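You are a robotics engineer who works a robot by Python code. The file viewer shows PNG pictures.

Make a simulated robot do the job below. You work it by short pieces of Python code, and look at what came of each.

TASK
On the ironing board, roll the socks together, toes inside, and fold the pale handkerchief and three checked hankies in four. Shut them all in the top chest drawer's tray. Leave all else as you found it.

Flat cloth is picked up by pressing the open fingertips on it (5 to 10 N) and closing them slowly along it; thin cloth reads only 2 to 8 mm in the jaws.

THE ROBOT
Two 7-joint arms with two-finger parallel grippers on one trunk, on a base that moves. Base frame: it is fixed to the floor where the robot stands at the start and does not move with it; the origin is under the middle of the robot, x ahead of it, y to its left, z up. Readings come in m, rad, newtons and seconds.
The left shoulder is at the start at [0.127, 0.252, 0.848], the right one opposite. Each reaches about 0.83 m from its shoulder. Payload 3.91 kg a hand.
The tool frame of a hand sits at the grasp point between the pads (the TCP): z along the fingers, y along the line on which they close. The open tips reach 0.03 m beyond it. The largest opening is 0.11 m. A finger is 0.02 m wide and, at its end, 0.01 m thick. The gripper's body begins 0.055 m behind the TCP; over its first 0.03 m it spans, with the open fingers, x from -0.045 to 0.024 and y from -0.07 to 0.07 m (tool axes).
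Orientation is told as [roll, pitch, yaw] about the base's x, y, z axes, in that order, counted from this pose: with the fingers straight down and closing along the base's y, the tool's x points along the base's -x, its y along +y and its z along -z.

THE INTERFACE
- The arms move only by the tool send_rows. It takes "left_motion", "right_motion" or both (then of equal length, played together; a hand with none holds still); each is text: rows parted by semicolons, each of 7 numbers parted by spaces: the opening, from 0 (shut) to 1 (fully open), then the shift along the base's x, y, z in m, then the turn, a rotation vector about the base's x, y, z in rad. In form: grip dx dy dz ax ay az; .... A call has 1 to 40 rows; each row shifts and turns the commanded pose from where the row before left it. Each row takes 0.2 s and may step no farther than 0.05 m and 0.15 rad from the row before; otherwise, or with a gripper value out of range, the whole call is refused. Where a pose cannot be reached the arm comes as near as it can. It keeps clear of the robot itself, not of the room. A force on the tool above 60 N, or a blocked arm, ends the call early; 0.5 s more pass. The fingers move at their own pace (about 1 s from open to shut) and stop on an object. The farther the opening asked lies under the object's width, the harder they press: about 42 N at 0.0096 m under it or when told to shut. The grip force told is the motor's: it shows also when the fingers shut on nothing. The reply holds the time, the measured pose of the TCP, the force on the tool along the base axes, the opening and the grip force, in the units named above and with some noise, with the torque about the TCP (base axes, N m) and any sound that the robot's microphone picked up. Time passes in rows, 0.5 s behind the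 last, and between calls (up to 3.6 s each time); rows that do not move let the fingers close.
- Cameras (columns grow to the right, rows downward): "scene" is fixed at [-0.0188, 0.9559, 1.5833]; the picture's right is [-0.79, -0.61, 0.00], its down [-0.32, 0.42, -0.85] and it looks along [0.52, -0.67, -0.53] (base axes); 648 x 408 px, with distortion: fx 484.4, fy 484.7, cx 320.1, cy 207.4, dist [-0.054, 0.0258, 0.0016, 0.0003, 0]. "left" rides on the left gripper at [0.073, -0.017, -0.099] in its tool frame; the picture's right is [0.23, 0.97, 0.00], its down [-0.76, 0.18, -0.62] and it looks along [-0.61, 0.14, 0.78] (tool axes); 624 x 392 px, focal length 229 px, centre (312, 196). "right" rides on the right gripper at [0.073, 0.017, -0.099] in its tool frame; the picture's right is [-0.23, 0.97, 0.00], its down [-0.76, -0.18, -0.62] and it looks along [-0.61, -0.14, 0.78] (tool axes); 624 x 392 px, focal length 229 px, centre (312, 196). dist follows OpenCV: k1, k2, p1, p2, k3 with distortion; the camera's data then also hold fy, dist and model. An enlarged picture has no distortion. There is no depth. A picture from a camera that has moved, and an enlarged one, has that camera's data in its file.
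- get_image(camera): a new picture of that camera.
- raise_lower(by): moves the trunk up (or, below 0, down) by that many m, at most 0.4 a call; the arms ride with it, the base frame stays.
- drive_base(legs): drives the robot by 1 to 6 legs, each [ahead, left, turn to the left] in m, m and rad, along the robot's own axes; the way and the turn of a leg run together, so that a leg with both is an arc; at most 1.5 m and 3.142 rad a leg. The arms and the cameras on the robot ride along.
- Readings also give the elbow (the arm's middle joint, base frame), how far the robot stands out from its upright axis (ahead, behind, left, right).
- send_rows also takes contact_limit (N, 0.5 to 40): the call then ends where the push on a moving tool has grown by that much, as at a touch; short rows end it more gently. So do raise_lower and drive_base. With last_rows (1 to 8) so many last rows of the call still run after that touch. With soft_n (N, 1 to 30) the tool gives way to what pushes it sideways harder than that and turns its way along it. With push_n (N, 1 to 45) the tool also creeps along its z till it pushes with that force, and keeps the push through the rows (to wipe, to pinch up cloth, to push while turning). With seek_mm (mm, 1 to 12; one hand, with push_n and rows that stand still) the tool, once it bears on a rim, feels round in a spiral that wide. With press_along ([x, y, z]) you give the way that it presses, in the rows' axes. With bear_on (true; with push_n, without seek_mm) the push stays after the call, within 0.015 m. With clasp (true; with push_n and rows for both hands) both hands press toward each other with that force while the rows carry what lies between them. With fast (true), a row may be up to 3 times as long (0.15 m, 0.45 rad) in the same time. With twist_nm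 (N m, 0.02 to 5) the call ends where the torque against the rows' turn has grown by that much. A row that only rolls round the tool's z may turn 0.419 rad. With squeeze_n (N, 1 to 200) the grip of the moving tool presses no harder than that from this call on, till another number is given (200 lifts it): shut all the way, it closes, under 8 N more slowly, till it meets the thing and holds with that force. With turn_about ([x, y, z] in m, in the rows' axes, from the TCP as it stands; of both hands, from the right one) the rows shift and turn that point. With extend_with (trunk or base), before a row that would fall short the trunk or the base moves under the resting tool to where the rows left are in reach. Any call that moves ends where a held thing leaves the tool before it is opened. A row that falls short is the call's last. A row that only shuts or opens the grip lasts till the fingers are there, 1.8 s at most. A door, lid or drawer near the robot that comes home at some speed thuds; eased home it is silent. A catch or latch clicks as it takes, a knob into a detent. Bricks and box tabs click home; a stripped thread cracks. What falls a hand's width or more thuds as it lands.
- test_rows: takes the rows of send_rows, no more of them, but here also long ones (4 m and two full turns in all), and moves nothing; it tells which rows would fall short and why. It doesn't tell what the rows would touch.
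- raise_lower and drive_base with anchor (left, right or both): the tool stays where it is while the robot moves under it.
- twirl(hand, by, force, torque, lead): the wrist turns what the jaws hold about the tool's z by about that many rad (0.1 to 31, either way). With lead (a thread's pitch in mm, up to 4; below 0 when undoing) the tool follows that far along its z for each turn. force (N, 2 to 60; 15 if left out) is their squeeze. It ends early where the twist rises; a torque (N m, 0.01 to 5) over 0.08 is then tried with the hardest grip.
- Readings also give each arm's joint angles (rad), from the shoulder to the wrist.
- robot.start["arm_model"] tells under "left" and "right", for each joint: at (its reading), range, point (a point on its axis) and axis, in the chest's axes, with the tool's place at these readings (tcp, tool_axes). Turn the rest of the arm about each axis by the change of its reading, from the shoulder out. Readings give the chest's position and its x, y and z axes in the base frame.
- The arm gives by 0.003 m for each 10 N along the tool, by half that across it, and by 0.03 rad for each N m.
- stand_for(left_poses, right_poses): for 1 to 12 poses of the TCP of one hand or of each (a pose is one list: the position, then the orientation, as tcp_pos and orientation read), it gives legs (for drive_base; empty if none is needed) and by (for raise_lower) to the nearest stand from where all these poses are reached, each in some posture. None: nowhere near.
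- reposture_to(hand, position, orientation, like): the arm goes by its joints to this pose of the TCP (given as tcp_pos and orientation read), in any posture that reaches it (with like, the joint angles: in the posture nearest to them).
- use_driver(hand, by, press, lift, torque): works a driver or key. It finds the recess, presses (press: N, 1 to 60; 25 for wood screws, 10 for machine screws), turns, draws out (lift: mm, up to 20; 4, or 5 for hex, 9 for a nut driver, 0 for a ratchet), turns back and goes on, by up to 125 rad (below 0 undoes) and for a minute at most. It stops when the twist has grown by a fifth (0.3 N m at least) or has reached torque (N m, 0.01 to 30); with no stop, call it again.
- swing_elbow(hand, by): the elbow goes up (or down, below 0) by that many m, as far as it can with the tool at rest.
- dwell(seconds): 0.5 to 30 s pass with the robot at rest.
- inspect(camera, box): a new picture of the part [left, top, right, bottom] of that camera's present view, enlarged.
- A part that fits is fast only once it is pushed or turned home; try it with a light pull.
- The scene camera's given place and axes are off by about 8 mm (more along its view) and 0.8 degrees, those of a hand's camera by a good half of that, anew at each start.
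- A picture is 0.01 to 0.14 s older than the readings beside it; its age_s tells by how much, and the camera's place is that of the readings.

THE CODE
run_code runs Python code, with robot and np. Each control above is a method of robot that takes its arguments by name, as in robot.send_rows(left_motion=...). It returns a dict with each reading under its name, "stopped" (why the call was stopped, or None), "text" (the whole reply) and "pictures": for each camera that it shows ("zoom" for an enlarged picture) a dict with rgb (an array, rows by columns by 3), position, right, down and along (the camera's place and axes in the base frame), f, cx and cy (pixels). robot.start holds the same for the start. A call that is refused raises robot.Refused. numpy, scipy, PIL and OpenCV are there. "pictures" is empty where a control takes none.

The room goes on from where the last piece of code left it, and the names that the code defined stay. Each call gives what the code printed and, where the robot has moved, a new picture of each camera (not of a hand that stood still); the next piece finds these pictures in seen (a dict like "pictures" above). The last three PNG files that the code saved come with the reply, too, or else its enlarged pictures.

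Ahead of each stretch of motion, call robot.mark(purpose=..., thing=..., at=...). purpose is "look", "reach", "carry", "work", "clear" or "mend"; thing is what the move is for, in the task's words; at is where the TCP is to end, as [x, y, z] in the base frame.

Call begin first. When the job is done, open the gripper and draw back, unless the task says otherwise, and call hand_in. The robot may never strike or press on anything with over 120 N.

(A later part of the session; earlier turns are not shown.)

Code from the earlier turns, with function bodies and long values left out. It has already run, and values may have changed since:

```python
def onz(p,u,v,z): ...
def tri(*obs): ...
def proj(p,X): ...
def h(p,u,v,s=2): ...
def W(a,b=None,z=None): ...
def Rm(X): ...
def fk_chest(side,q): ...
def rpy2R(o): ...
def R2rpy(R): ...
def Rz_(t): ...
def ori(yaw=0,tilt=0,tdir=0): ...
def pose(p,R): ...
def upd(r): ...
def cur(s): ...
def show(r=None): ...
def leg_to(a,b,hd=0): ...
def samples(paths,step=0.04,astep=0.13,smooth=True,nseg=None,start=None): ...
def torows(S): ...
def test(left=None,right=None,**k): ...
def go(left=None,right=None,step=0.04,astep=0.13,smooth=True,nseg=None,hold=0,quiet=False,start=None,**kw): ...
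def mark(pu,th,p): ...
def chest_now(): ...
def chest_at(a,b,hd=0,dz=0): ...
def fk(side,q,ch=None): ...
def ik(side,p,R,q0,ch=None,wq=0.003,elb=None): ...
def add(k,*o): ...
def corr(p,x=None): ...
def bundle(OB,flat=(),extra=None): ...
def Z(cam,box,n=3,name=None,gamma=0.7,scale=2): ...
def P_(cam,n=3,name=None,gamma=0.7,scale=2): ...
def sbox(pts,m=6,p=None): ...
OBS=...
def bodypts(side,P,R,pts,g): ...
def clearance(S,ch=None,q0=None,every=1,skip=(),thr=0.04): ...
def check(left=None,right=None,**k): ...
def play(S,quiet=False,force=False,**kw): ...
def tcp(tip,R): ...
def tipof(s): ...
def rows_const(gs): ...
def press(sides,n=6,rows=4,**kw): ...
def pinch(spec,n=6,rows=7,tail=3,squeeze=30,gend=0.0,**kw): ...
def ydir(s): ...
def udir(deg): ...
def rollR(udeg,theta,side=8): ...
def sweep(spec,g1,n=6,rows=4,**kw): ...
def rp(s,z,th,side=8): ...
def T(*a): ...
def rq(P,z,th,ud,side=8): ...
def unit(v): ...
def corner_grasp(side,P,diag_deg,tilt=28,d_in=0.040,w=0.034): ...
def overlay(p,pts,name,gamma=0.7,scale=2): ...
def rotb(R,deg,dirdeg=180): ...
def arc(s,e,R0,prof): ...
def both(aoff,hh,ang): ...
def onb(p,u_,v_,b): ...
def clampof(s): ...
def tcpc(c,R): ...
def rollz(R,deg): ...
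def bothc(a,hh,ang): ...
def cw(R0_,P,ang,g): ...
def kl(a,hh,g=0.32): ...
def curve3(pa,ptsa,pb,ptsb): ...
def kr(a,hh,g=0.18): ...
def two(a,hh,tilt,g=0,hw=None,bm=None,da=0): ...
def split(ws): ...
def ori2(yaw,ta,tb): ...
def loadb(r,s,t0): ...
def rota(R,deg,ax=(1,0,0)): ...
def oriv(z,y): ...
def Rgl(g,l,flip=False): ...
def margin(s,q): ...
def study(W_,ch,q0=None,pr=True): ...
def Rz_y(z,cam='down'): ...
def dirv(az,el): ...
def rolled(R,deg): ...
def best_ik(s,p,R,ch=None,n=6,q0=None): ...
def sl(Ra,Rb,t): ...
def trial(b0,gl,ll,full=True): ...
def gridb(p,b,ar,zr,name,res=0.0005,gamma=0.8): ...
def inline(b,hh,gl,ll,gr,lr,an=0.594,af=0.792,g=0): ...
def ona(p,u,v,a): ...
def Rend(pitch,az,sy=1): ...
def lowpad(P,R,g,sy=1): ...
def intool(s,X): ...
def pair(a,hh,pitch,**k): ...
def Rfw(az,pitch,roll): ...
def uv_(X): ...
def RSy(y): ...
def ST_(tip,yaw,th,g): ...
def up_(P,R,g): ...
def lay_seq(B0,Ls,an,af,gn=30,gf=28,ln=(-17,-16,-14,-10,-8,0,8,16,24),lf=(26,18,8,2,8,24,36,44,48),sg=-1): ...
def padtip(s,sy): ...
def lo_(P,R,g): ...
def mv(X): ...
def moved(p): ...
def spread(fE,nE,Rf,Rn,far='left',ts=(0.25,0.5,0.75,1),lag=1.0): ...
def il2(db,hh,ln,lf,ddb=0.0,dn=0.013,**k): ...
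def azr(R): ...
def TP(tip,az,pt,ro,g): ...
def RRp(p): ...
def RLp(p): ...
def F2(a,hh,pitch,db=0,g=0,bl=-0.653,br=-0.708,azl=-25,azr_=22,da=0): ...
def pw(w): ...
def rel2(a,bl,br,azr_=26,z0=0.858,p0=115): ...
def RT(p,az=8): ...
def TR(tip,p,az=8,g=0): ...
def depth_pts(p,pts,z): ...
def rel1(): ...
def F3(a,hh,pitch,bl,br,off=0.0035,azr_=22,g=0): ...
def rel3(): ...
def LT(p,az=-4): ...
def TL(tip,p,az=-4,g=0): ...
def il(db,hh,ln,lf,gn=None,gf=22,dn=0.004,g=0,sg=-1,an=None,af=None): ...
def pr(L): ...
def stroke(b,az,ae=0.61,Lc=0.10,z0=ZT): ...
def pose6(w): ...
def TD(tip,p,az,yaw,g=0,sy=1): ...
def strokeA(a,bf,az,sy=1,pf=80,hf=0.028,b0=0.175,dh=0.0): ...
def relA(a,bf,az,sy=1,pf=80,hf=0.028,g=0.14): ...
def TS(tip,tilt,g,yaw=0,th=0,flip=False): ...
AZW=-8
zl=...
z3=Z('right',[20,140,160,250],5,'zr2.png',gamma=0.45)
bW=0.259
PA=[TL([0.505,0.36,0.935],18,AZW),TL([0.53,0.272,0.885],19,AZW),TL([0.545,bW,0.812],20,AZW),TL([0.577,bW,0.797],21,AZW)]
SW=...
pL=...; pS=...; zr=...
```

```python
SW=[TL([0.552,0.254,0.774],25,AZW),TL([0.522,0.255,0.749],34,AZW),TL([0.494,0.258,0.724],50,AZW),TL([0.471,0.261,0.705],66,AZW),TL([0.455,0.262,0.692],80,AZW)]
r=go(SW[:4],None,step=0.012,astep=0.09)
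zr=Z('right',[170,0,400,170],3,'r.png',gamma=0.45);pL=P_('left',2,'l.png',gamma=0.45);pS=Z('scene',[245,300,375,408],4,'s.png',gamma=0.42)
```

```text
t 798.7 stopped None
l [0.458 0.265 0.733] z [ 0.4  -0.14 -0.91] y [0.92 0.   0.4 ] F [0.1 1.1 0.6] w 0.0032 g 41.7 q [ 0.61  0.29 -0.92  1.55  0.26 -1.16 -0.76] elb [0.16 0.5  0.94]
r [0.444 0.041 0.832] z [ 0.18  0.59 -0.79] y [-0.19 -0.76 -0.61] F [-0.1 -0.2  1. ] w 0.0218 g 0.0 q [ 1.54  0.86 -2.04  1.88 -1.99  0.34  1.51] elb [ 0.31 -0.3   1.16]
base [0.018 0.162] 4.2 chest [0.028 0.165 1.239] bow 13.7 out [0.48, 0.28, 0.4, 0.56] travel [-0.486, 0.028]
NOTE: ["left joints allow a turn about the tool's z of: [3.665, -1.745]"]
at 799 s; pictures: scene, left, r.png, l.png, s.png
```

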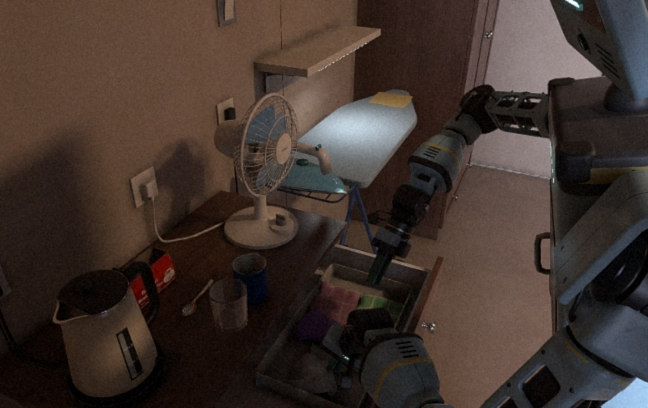

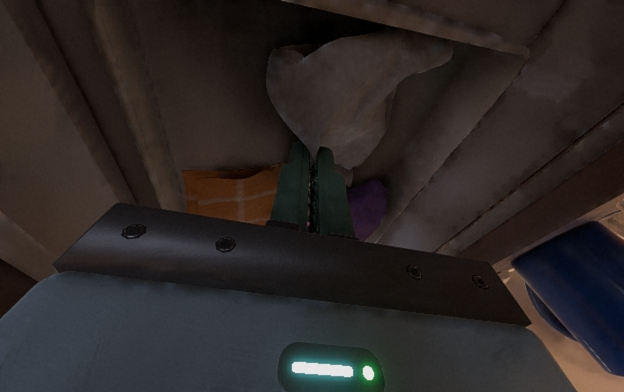

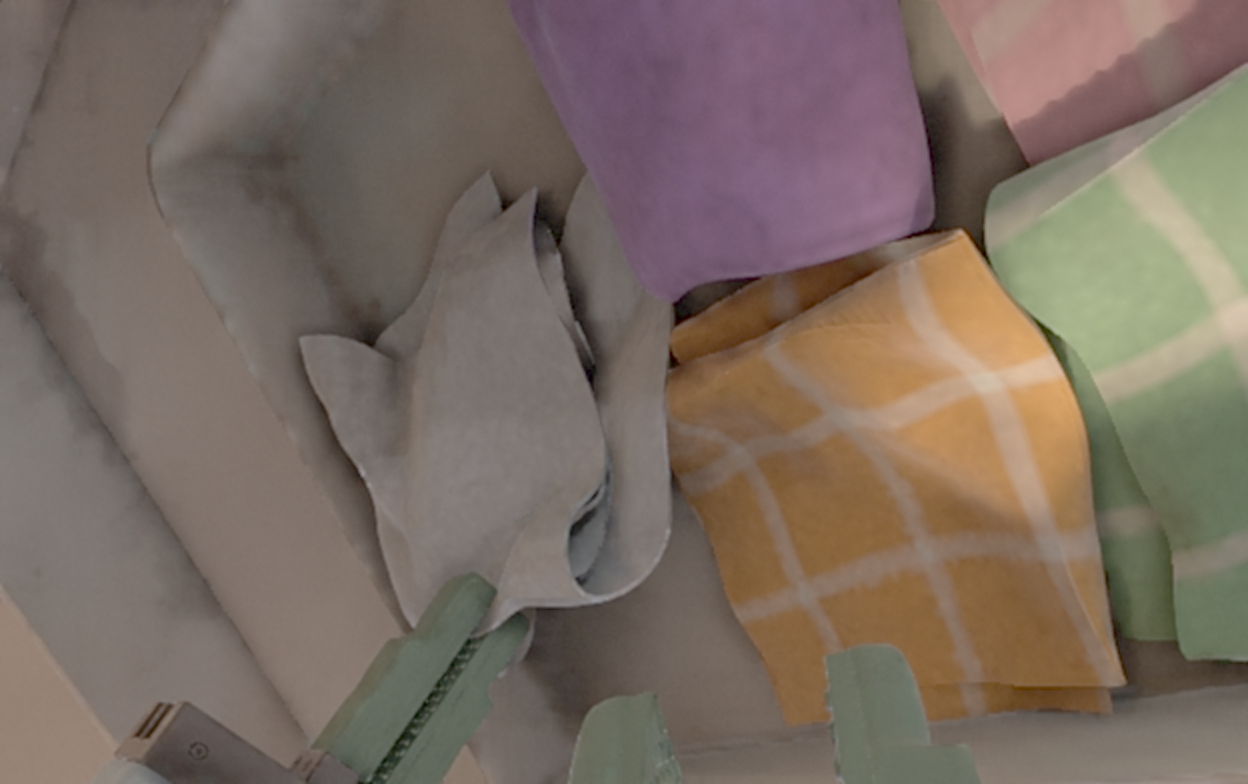

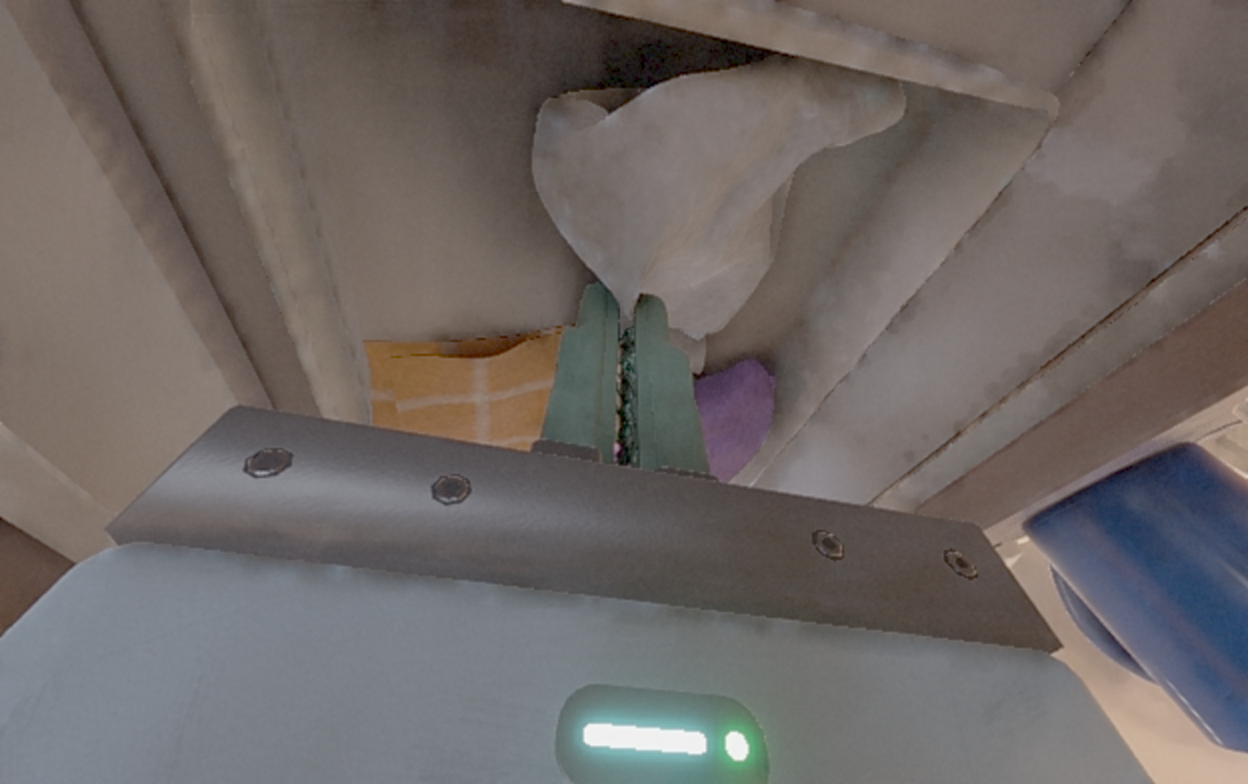

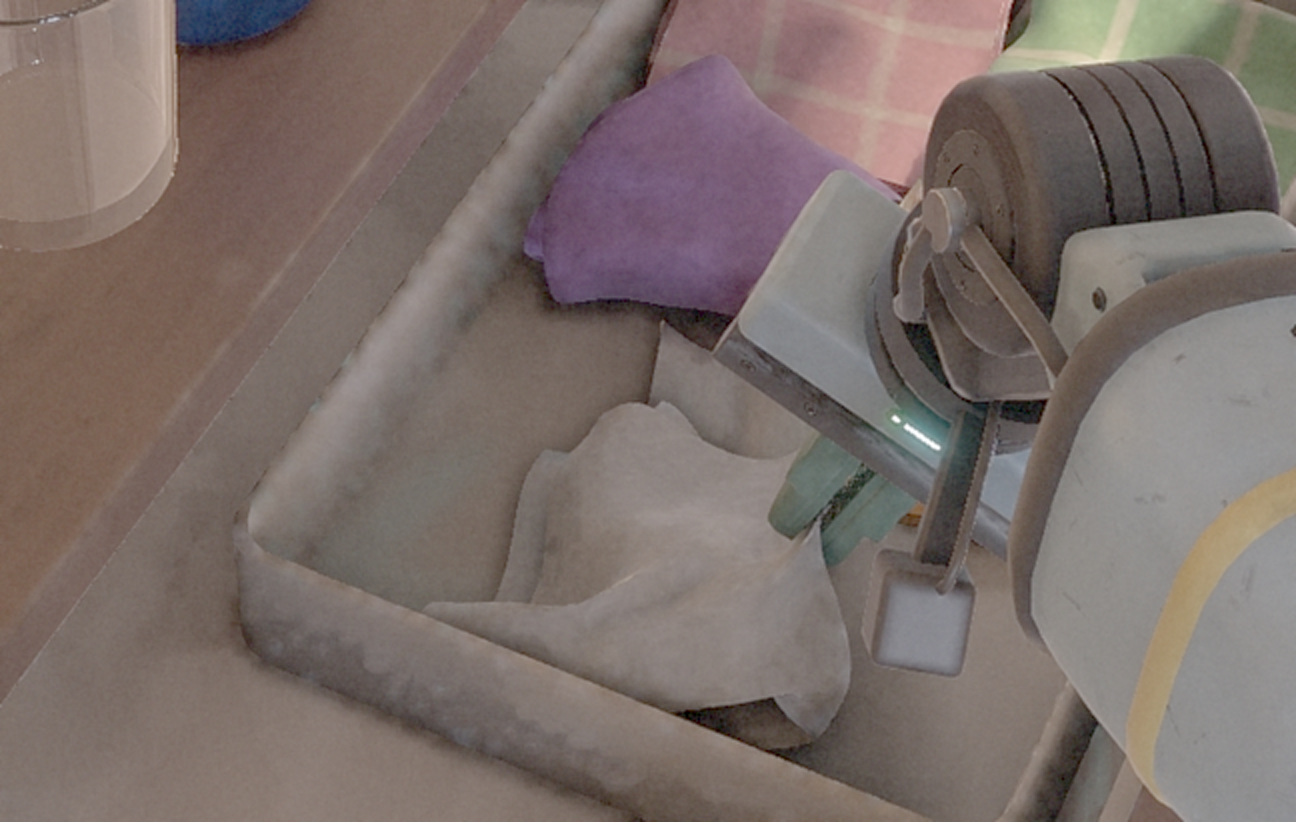

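```python
print('bottom raw',T(h(pS,663,322),h(zr,590,172)),Rm(onz(pS,663/2,322/2,0.66)))
print('top raw',T(h(pS,660,402),h(zr,537,187)))
print('3rd raw',T(h(pS,548,452),h(zr,490,172)),T(h(pS,660,402),h(zr,490,172)),T(h(pS,625,405),h(zr,537,187)))
print('top tube',T(h(pS,425,606),h(zr,301,338)),T(h(pS,425,606),h(pL,903,100)))
z2=Z('right',[215,25,300,140],6,'r.png',gamma=0.4)
z3=Z('left',[255,15,465,200],5,'l.png',gamma=0.4)
z4=Z('scene',[285,338,345,402],6,'s.png',gamma=0.38)
```

```text
bottom raw (array([0.552, 0.179, 0.668]), [0.0059, 0.0059]) [0.561 0.171 0.66 ]
top raw (array([0.55 , 0.202, 0.661]), [0.0026, 0.0026])
3rd raw (array([0.57 , 0.23 , 0.652]), [0.0041, 0.0041]) (array([0.552, 0.207, 0.669]), [0.0077, 0.0077]) (array([0.555, 0.207, 0.659]), [0.0021, 0.0021])
top tube (array([0.564, 0.32 , 0.681]), [0.0047, 0.0047]) (array([0.565, 0.326, 0.684]), [0.005, 0.005])
at 799 s; pictures: r.png, l.png, s.png
```

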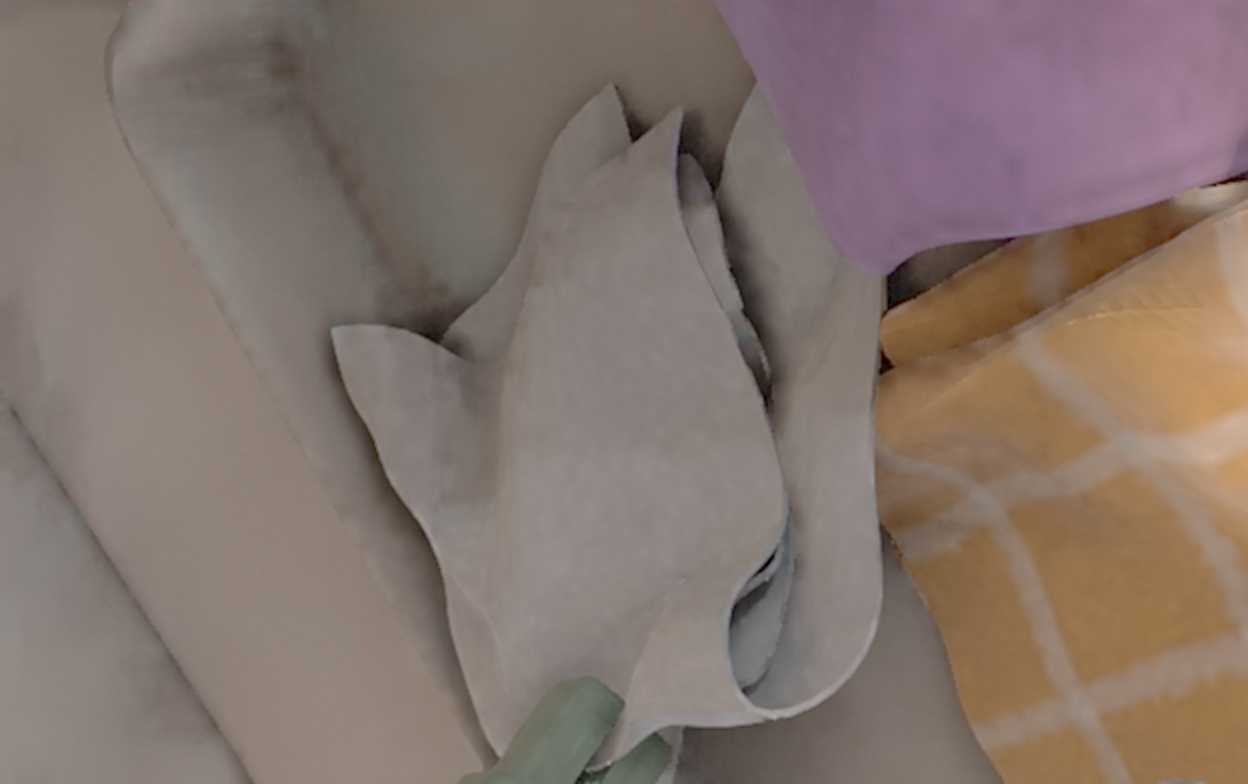

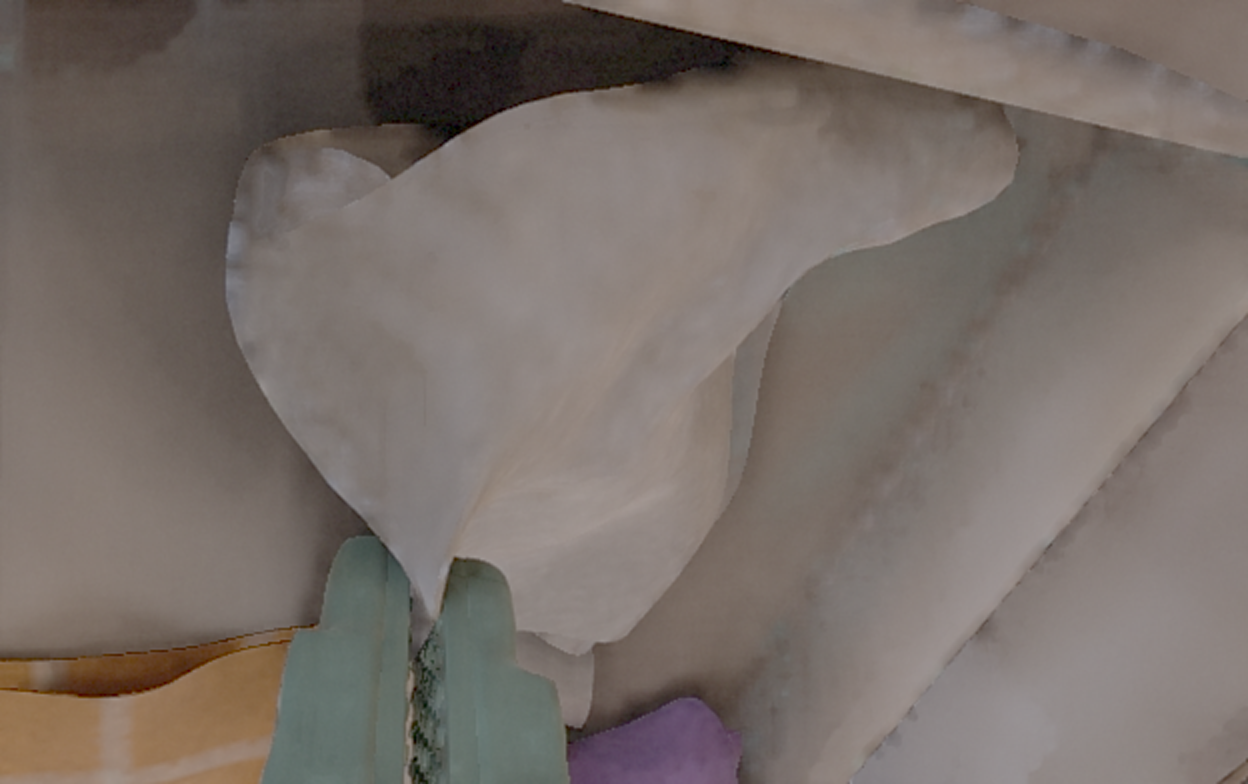

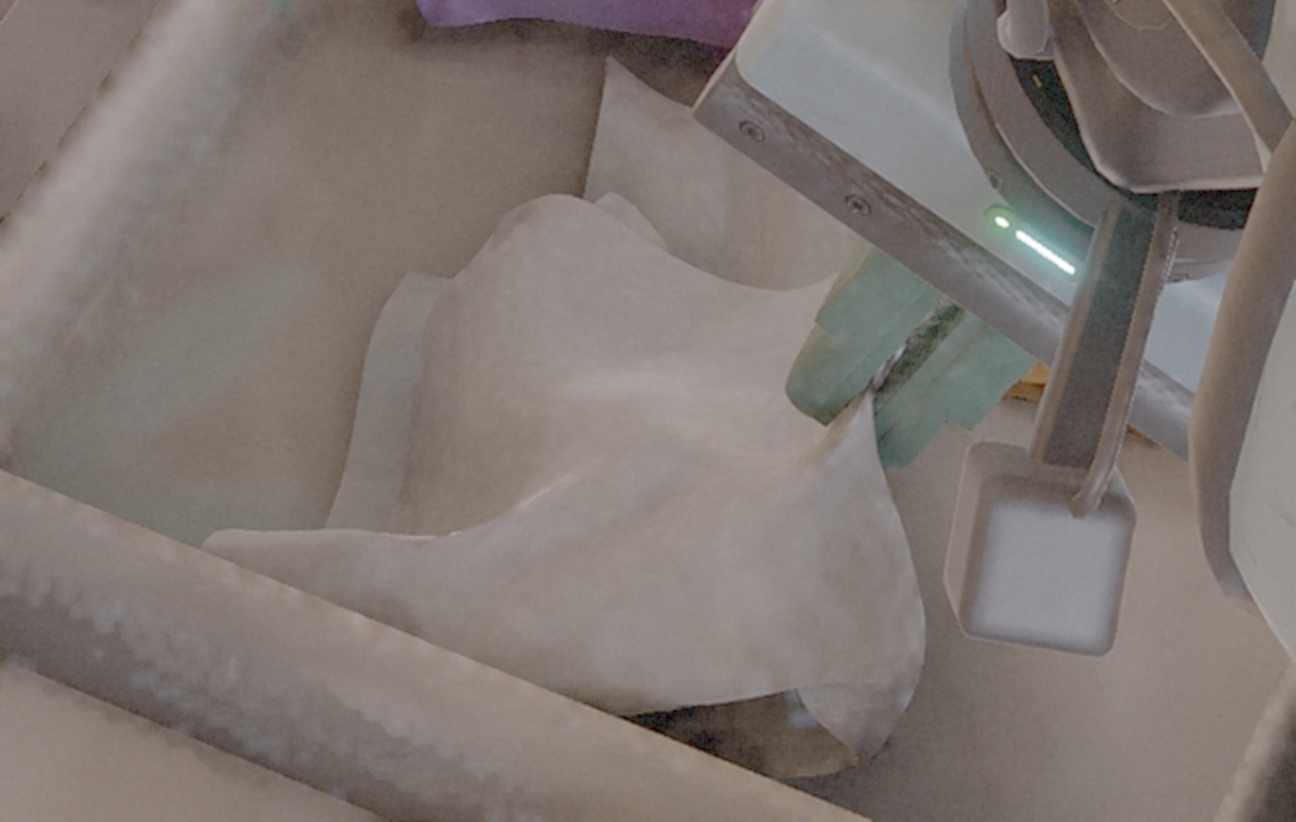

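```python
fin=[TL([0.461,0.260,0.691],74,AZW),TL([0.457,0.259,0.682],80,AZW)]
if check(fin,None,step=0.008,astep=0.07):
    r=go(fin,None,step=0.008,astep=0.07)
    z2=Z('right',[215,25,315,150],6,'r.png',gamma=0.4)
    z3=Z('left',[235,15,475,220],5,'l.png',gamma=0.4)
    z4=Z('scene',[285,338,355,406],6,'s.png',gamma=0.38)
```

```text
TEST 4 rows: every row is in reach
left ik err 0.0000 q [ 0.68  0.23 -0.9   1.38  0.47 -1.28 -0.86] elb [0.18 0.48 0.94]
right ik err 0.0000 q [ 1.54  0.86 -2.04  1.88 -1.99  0.34  1.51] elb [ 0.31 -0.3   1.16]
hands (0.167, 'wrist', 'body', 2)
near: {('left', 'dfront'): (0.026, 'body', 0), ('left', 'dinner'): (0.02, 'body', 2)}
t 800.1 stopped None
l [0.452 0.263 0.71 ] z [ 0.18 -0.14 -0.97] y [ 0.98 -0.    0.18] F [-0.1  1.3  0.1] w 0.0032 g 41.5 q [ 0.68  0.23 -0.91  1.38  0.47 -1.27 -0.86] elb [0.18 0.48 0.94]
r [0.444 0.041 0.832] z [ 0.18  0.59 -0.79] y [-0.19 -0.76 -0.61] F [-0.2 -0.1  1.2] w 0.0218 g 0.1 q [ 1.54  0.86 -2.04  1.88 -1.99  0.34  1.51] elb [ 0.31 -0.3   1.16]
base [0.018 0.162] 4.2 chest [0.028 0.165 1.239] bow 13.7 out [0.48, 0.28, 0.38, 0.56] travel [-0.486, 0.028]
NOTE: ["left joints allow a turn about the tool's z of: [2.967, -2.094]"]
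at 800 s; pictures: scene, left, r.png, l.png, s.png
```

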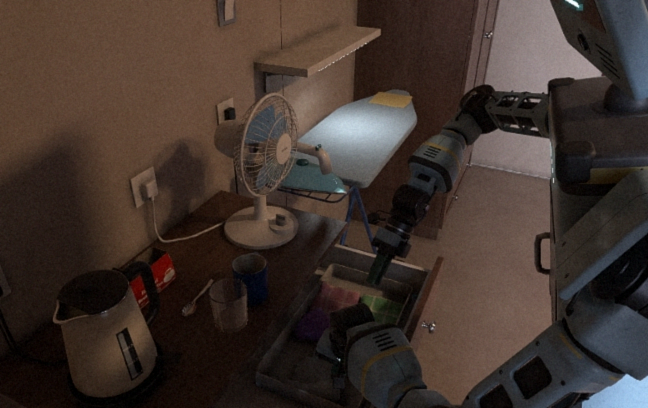

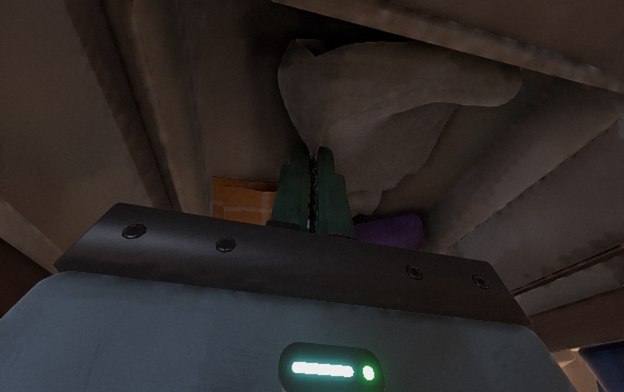

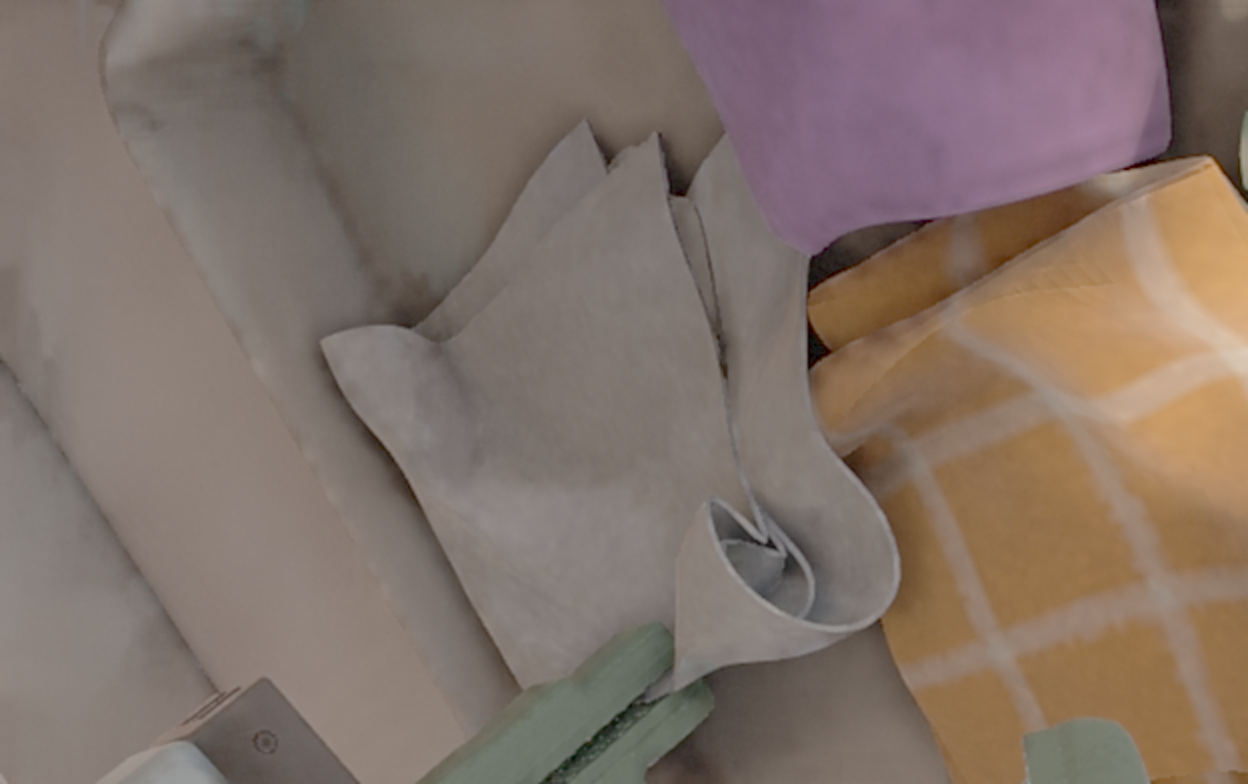

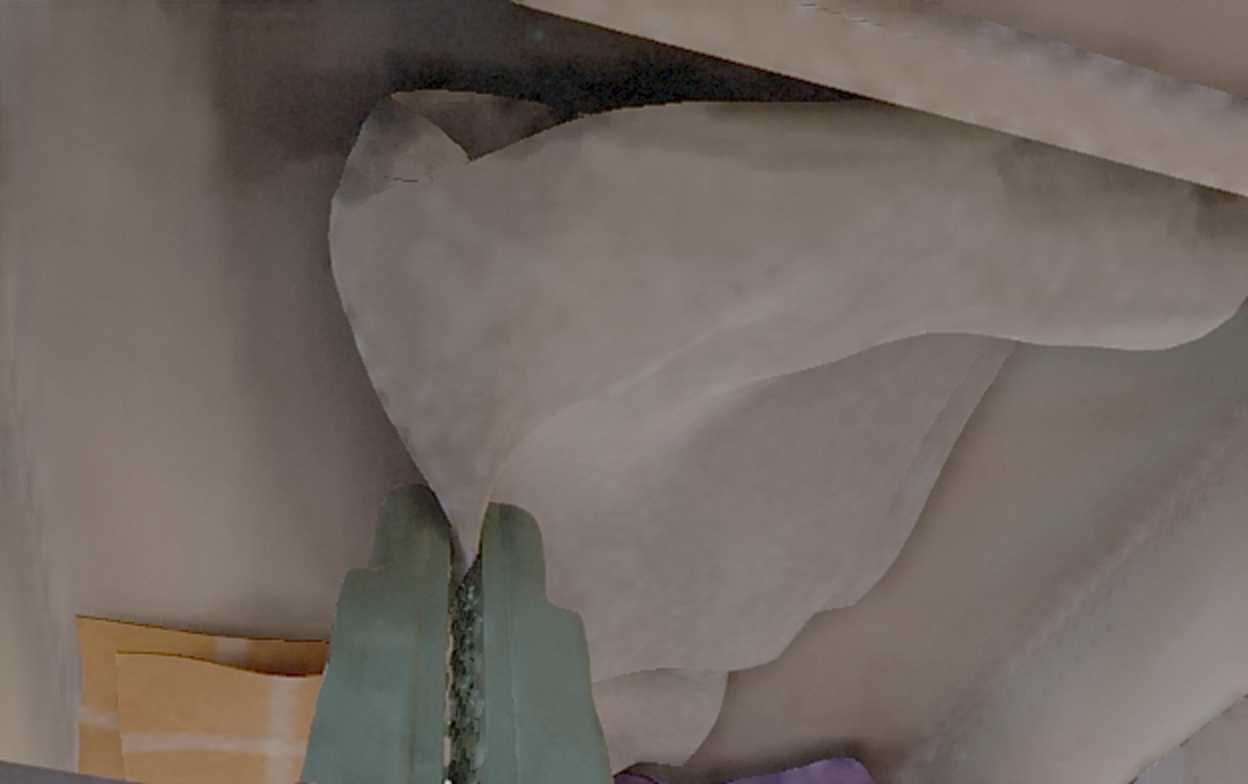

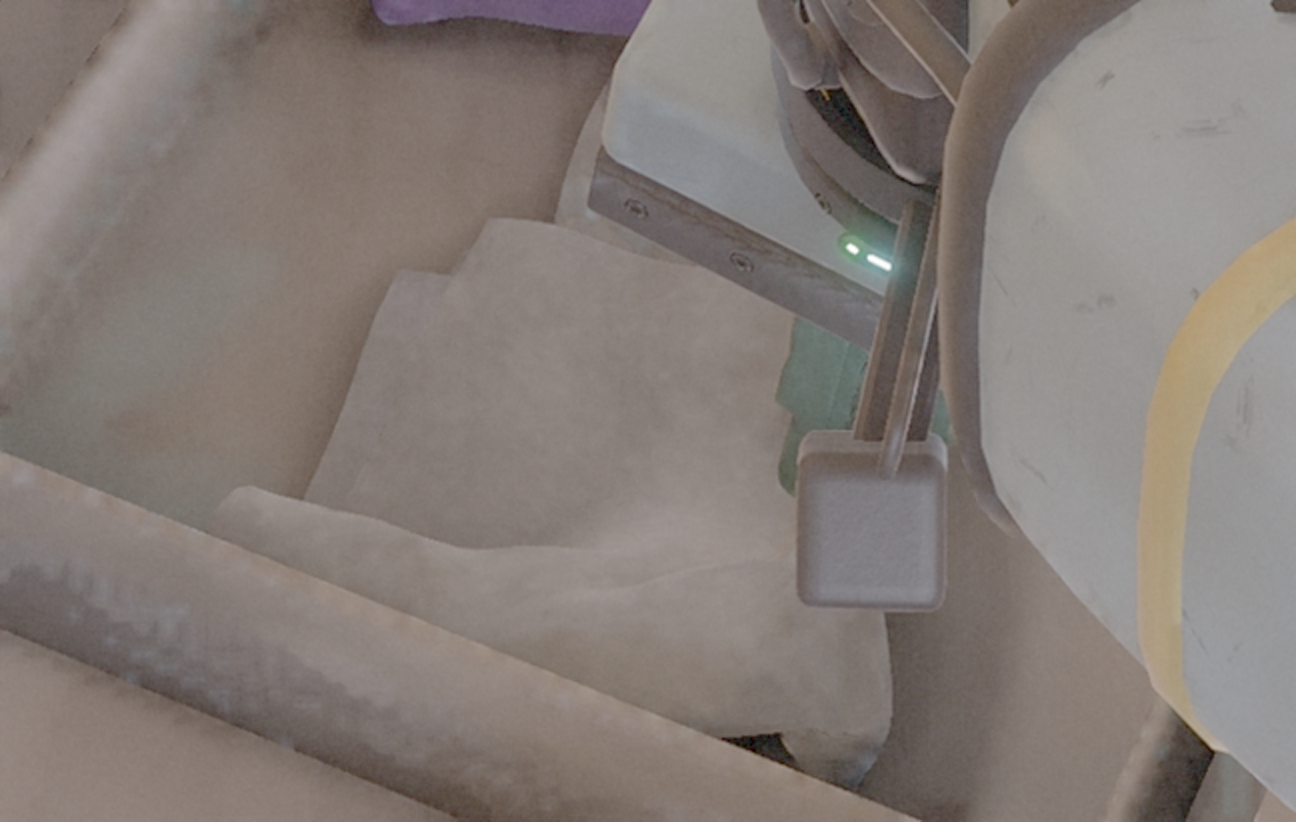

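```python
for n,uv in [('3rd',(586,120)),('top',(657,131)),('2nd',(690,198)),('bottom(seen)',(725,135))]: print(n,Rm(onz(z2,uv[0]/2,uv[1]/2,0.663)))
for n,uv in [('3rd',(398,271)),('top',(490,218)),('bottom(seen)',(610,85))]: print(n,Rm(onz(z4,uv[0]/2,uv[1]/2,0.663)))
for n,uv in [('3rd',(850,606)),('top',(770,665)),('bottom',(688,764)),('tube',(1240,300)),('looptube',(392,93))]: print(n,Rm(onz(z3,uv[0]/2,uv[1]/2,0.663)),Rm(onz(z3,uv[0]/2,uv[1]/2,0.685)))
print(T(h(z2,586,120),h(z4,398,271)),T(h(z2,657,131),h(z4,490,218)))
```

```text
3rd [0.554 0.216 0.663]
top [0.545 0.199 0.663]
2nd [0.532 0.198 0.663]
bottom(seen) [0.537 0.182 0.663]
3rd [0.563 0.237 0.663]
top [0.553 0.217 0.663]
bottom(seen) [0.545 0.175 0.663]
3rd [0.554 0.242 0.663] [0.531 0.26  0.685]
top [0.544 0.222 0.663] [0.523 0.244 0.685]
bottom [0.541 0.183 0.663] [0.52  0.211 0.685]
tube [0.585 0.318 0.663] [0.557 0.323 0.685]
looptube [0.435 0.319 0.663] [0.433 0.324 0.685]
(array([0.562, 0.23 , 0.653]), [0.005, 0.005]) (array([0.552, 0.211, 0.653]), [0.0045, 0.0045])
at 800 s; pictures: none, as the robot has not moved
```

```python
M1=[TL([0.468,0.260,0.703],67,AZW),TL([0.490,0.260,0.727],52,AZW),TL([0.517,0.256,0.750],35,AZW),TL([0.520,0.232,0.749],33,AZW)]
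M2=[TL([0.494,0.232,0.724],50,AZW),TL([0.474,0.240,0.704],65,AZW),TL([0.457,0.257,0.684],79,AZW)]
if check(M1+M2,None,step=0.012,astep=0.1):
    mark('mend','pale handkerchief',M2[-1][0])
    r=go(M1,None,step=0.012,astep=0.1)
    z2=Z('right',[165,0,315,150],5,'r.png',gamma=0.4)
    z3=P_('left',3,'l.png',gamma=0.4)
    z4=Z('scene',[270,325,355,406],5,'s.png',gamma=0.38)
```

```text
TEST 21 rows: every row is in reach
left ik err 0.0000 q [ 0.64  0.21 -0.86  1.4   0.42 -1.29 -0.88] elb [0.17 0.47 0.94]
right ik err 0.0000 q [ 1.54  0.86 -2.04  1.88 -1.99  0.34  1.51] elb [ 0.31 -0.3   1.16]
hands (0.137, 'body', 'fing', 12)
near: {('left', 'dfront'): (0.02, 'body', 14), ('left', 'dinner'): (0.019, 'body', 2), ('left', 'rimN'): (0.033, 'body', 14)}
t 802.9 stopped None
l [0.495 0.236 0.766] z [ 0.83 -0.14 -0.54] y [ 0.55 -0.    0.84] F [ 0.1  1.2 -0.4] w 0.0032 g 41.3 q [ 0.48  0.23 -0.92  1.54 -0.47 -0.79 -0.47] elb [0.12 0.48 0.92]
r [0.444 0.041 0.832] z [ 0.18  0.59 -0.79] y [-0.19 -0.76 -0.61] F [-0.3 -0.2  1.3] w 0.0218 g 0.1 q [ 1.54  0.86 -2.04  1.88 -1.99  0.35  1.51] elb [ 0.31 -0.3   1.16]
base [0.018 0.162] 4.2 chest [0.028 0.165 1.238] bow 13.8 out [0.51, 0.28, 0.38, 0.56] travel [-0.486, 0.028]
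NOTE: ["left joints allow a turn about the tool's z of: [3.84, -1.222]"]
at 803 s; pictures: scene, left, r.png, l.png, s.png
```

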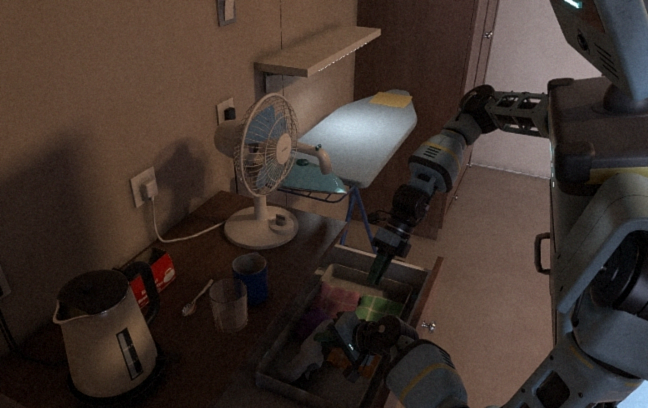

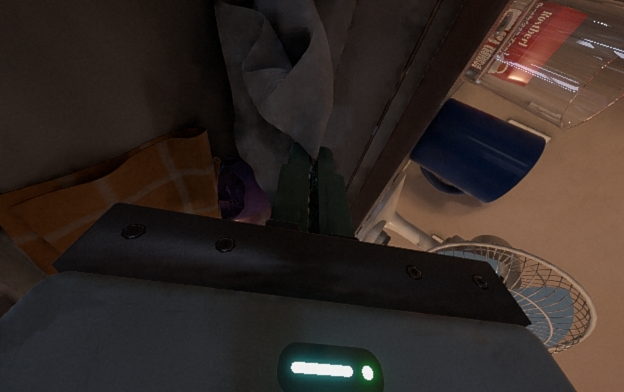

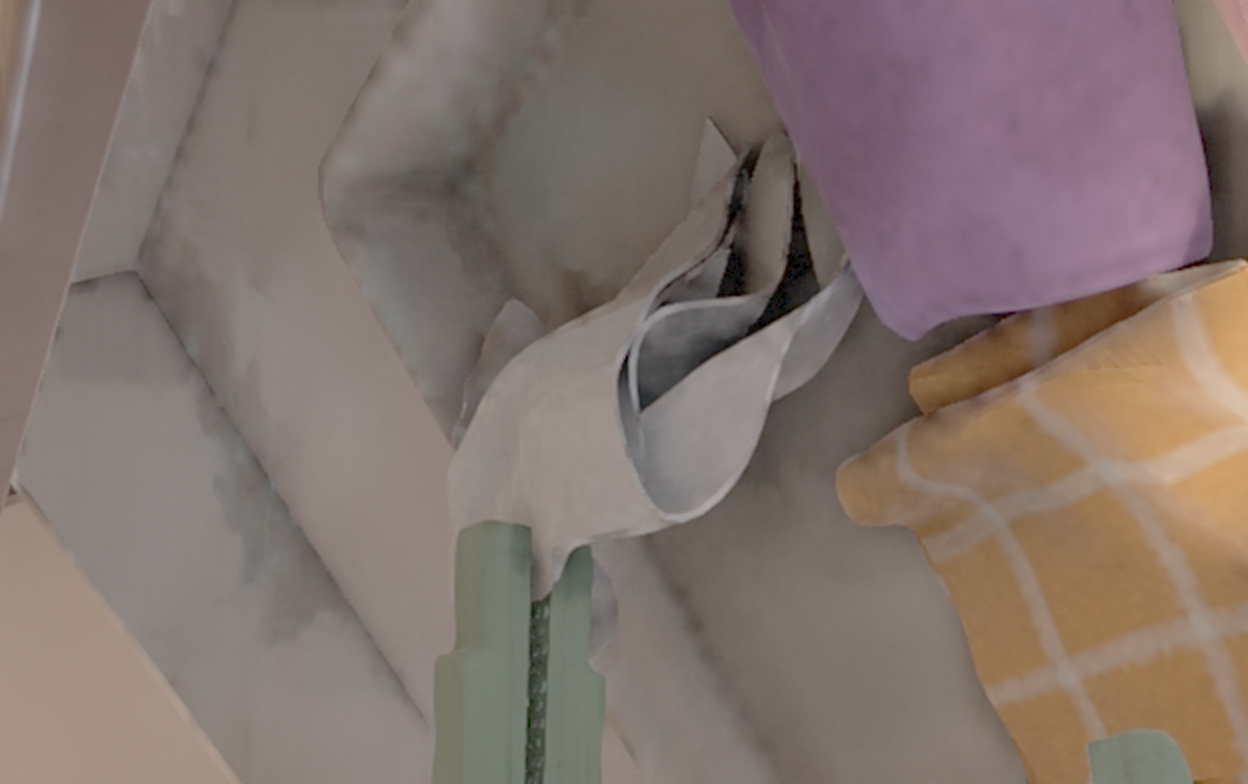

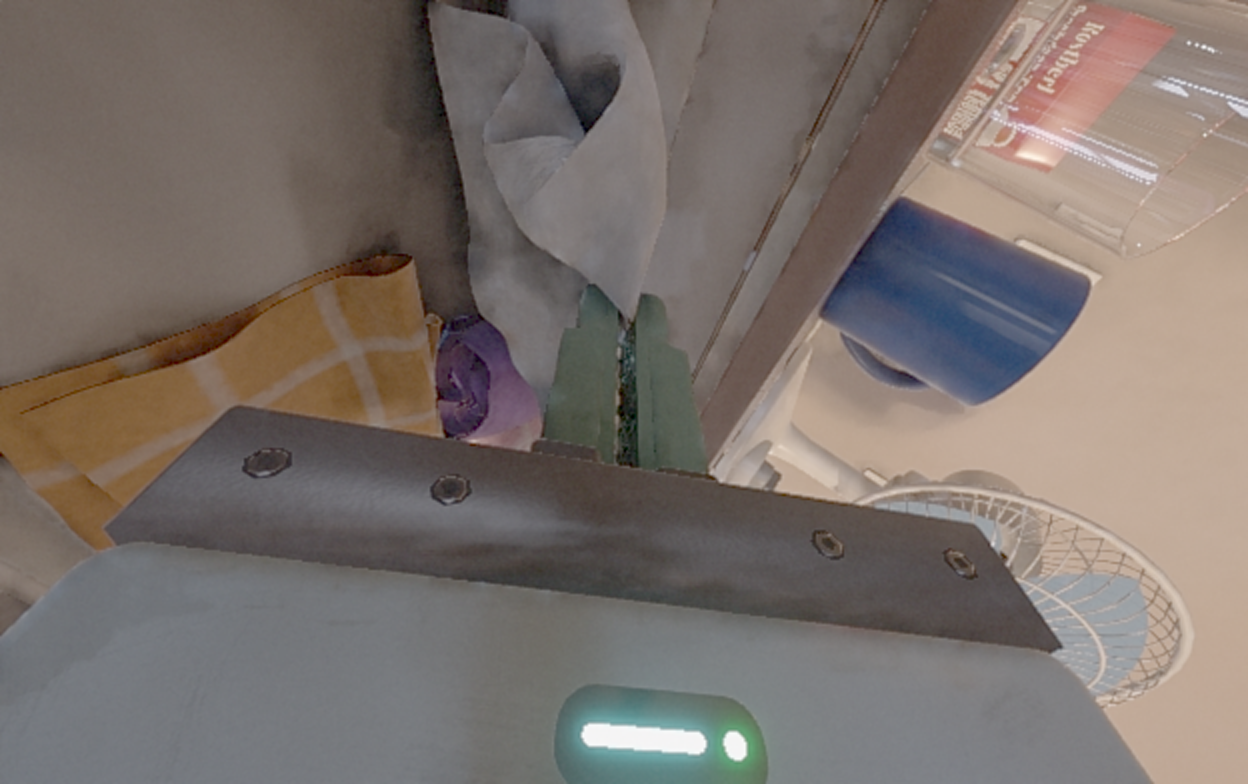

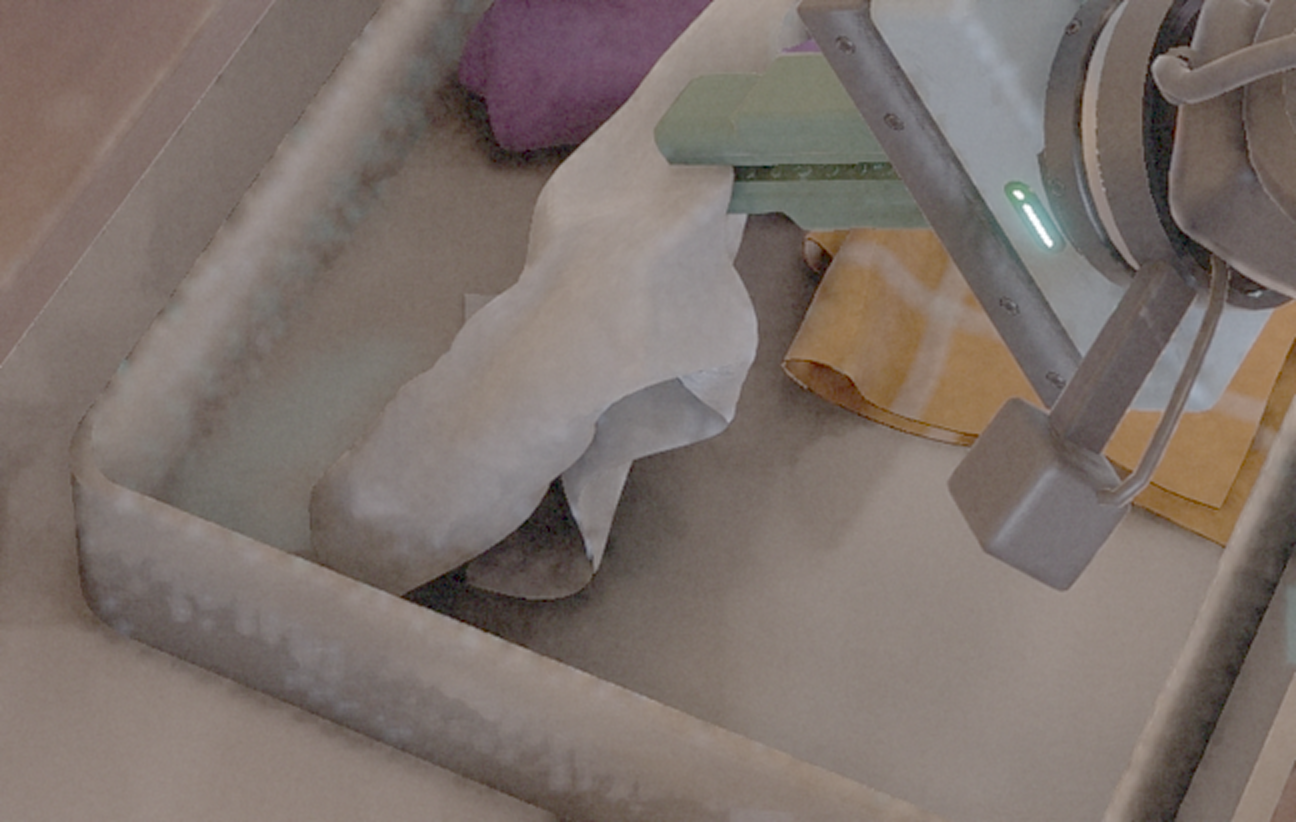

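```python
for n,uv in [('3rd',(710,117)),('top',(752,148)),('2nd',(778,135))]: print(n,Rm(onz(z2,uv[0]/2,uv[1]/2,0.663)))
print('3rd',T(h(z2,710,117),h(z4,466,294)),Rm(onz(z4,466/2,294/2,0.662)))
print('top tube',T(h(z2,512,298),h(z4,315,490)))
print('bottom tube',T(h(z3,432,5),h(z4,594,565)),Rm(onz(z4,540/2,598/2,0.662)))
```

```text
3rd [0.573 0.204 0.663]
top [0.563 0.195 0.663]
2nd [0.561 0.186 0.663]
3rd (array([0.582, 0.217, 0.652]), [0.0048, 0.0048]) [0.583 0.224 0.662]
top tube (array([0.578, 0.3  , 0.674]), [0.0046, 0.0046])
bottom tube (array([0.515, 0.292, 0.672]), [0.0028, 0.0028]) [0.527 0.295 0.662]
at 803 s; pictures: none, as the robot has not moved
```

```python
r=go(M2,None,step=0.011,astep=0.1)
z2=Z('right',[215,25,315,150],6,'r.png',gamma=0.4)
z3=Z('left',[235,15,475,220],5,'l.png',gamma=0.4)
z4=Z('scene',[285,338,355,406],6,'s.png',gamma=0.38)
```

```text
t 805.5 stopped None
l [0.452 0.261 0.714] z [ 0.19 -0.14 -0.97] y [0.98 0.   0.19] F [-0.3  1.1  0.4] w 0.0032 g 42.0 q [ 0.67  0.22 -0.9   1.4   0.44 -1.29 -0.85] elb [0.18 0.48 0.94]
r [0.444 0.041 0.832] z [ 0.18  0.59 -0.79] y [-0.19 -0.76 -0.61] F [-0.4 -0.3  1.2] w 0.0218 g 0.1 q [ 1.54  0.86 -2.04  1.88 -1.99  0.35  1.51] elb [ 0.31 -0.3   1.16]
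base [0.018 0.162] 4.2 chest [0.028 0.165 1.238] bow 13.8 out [0.48, 0.28, 0.38, 0.56] travel [-0.486, 0.028]
NOTE: ["left joints allow a turn about the tool's z of: [3.142, -1.92]"]
at 806 s; pictures: scene, left, r.png, l.png, s.png
```

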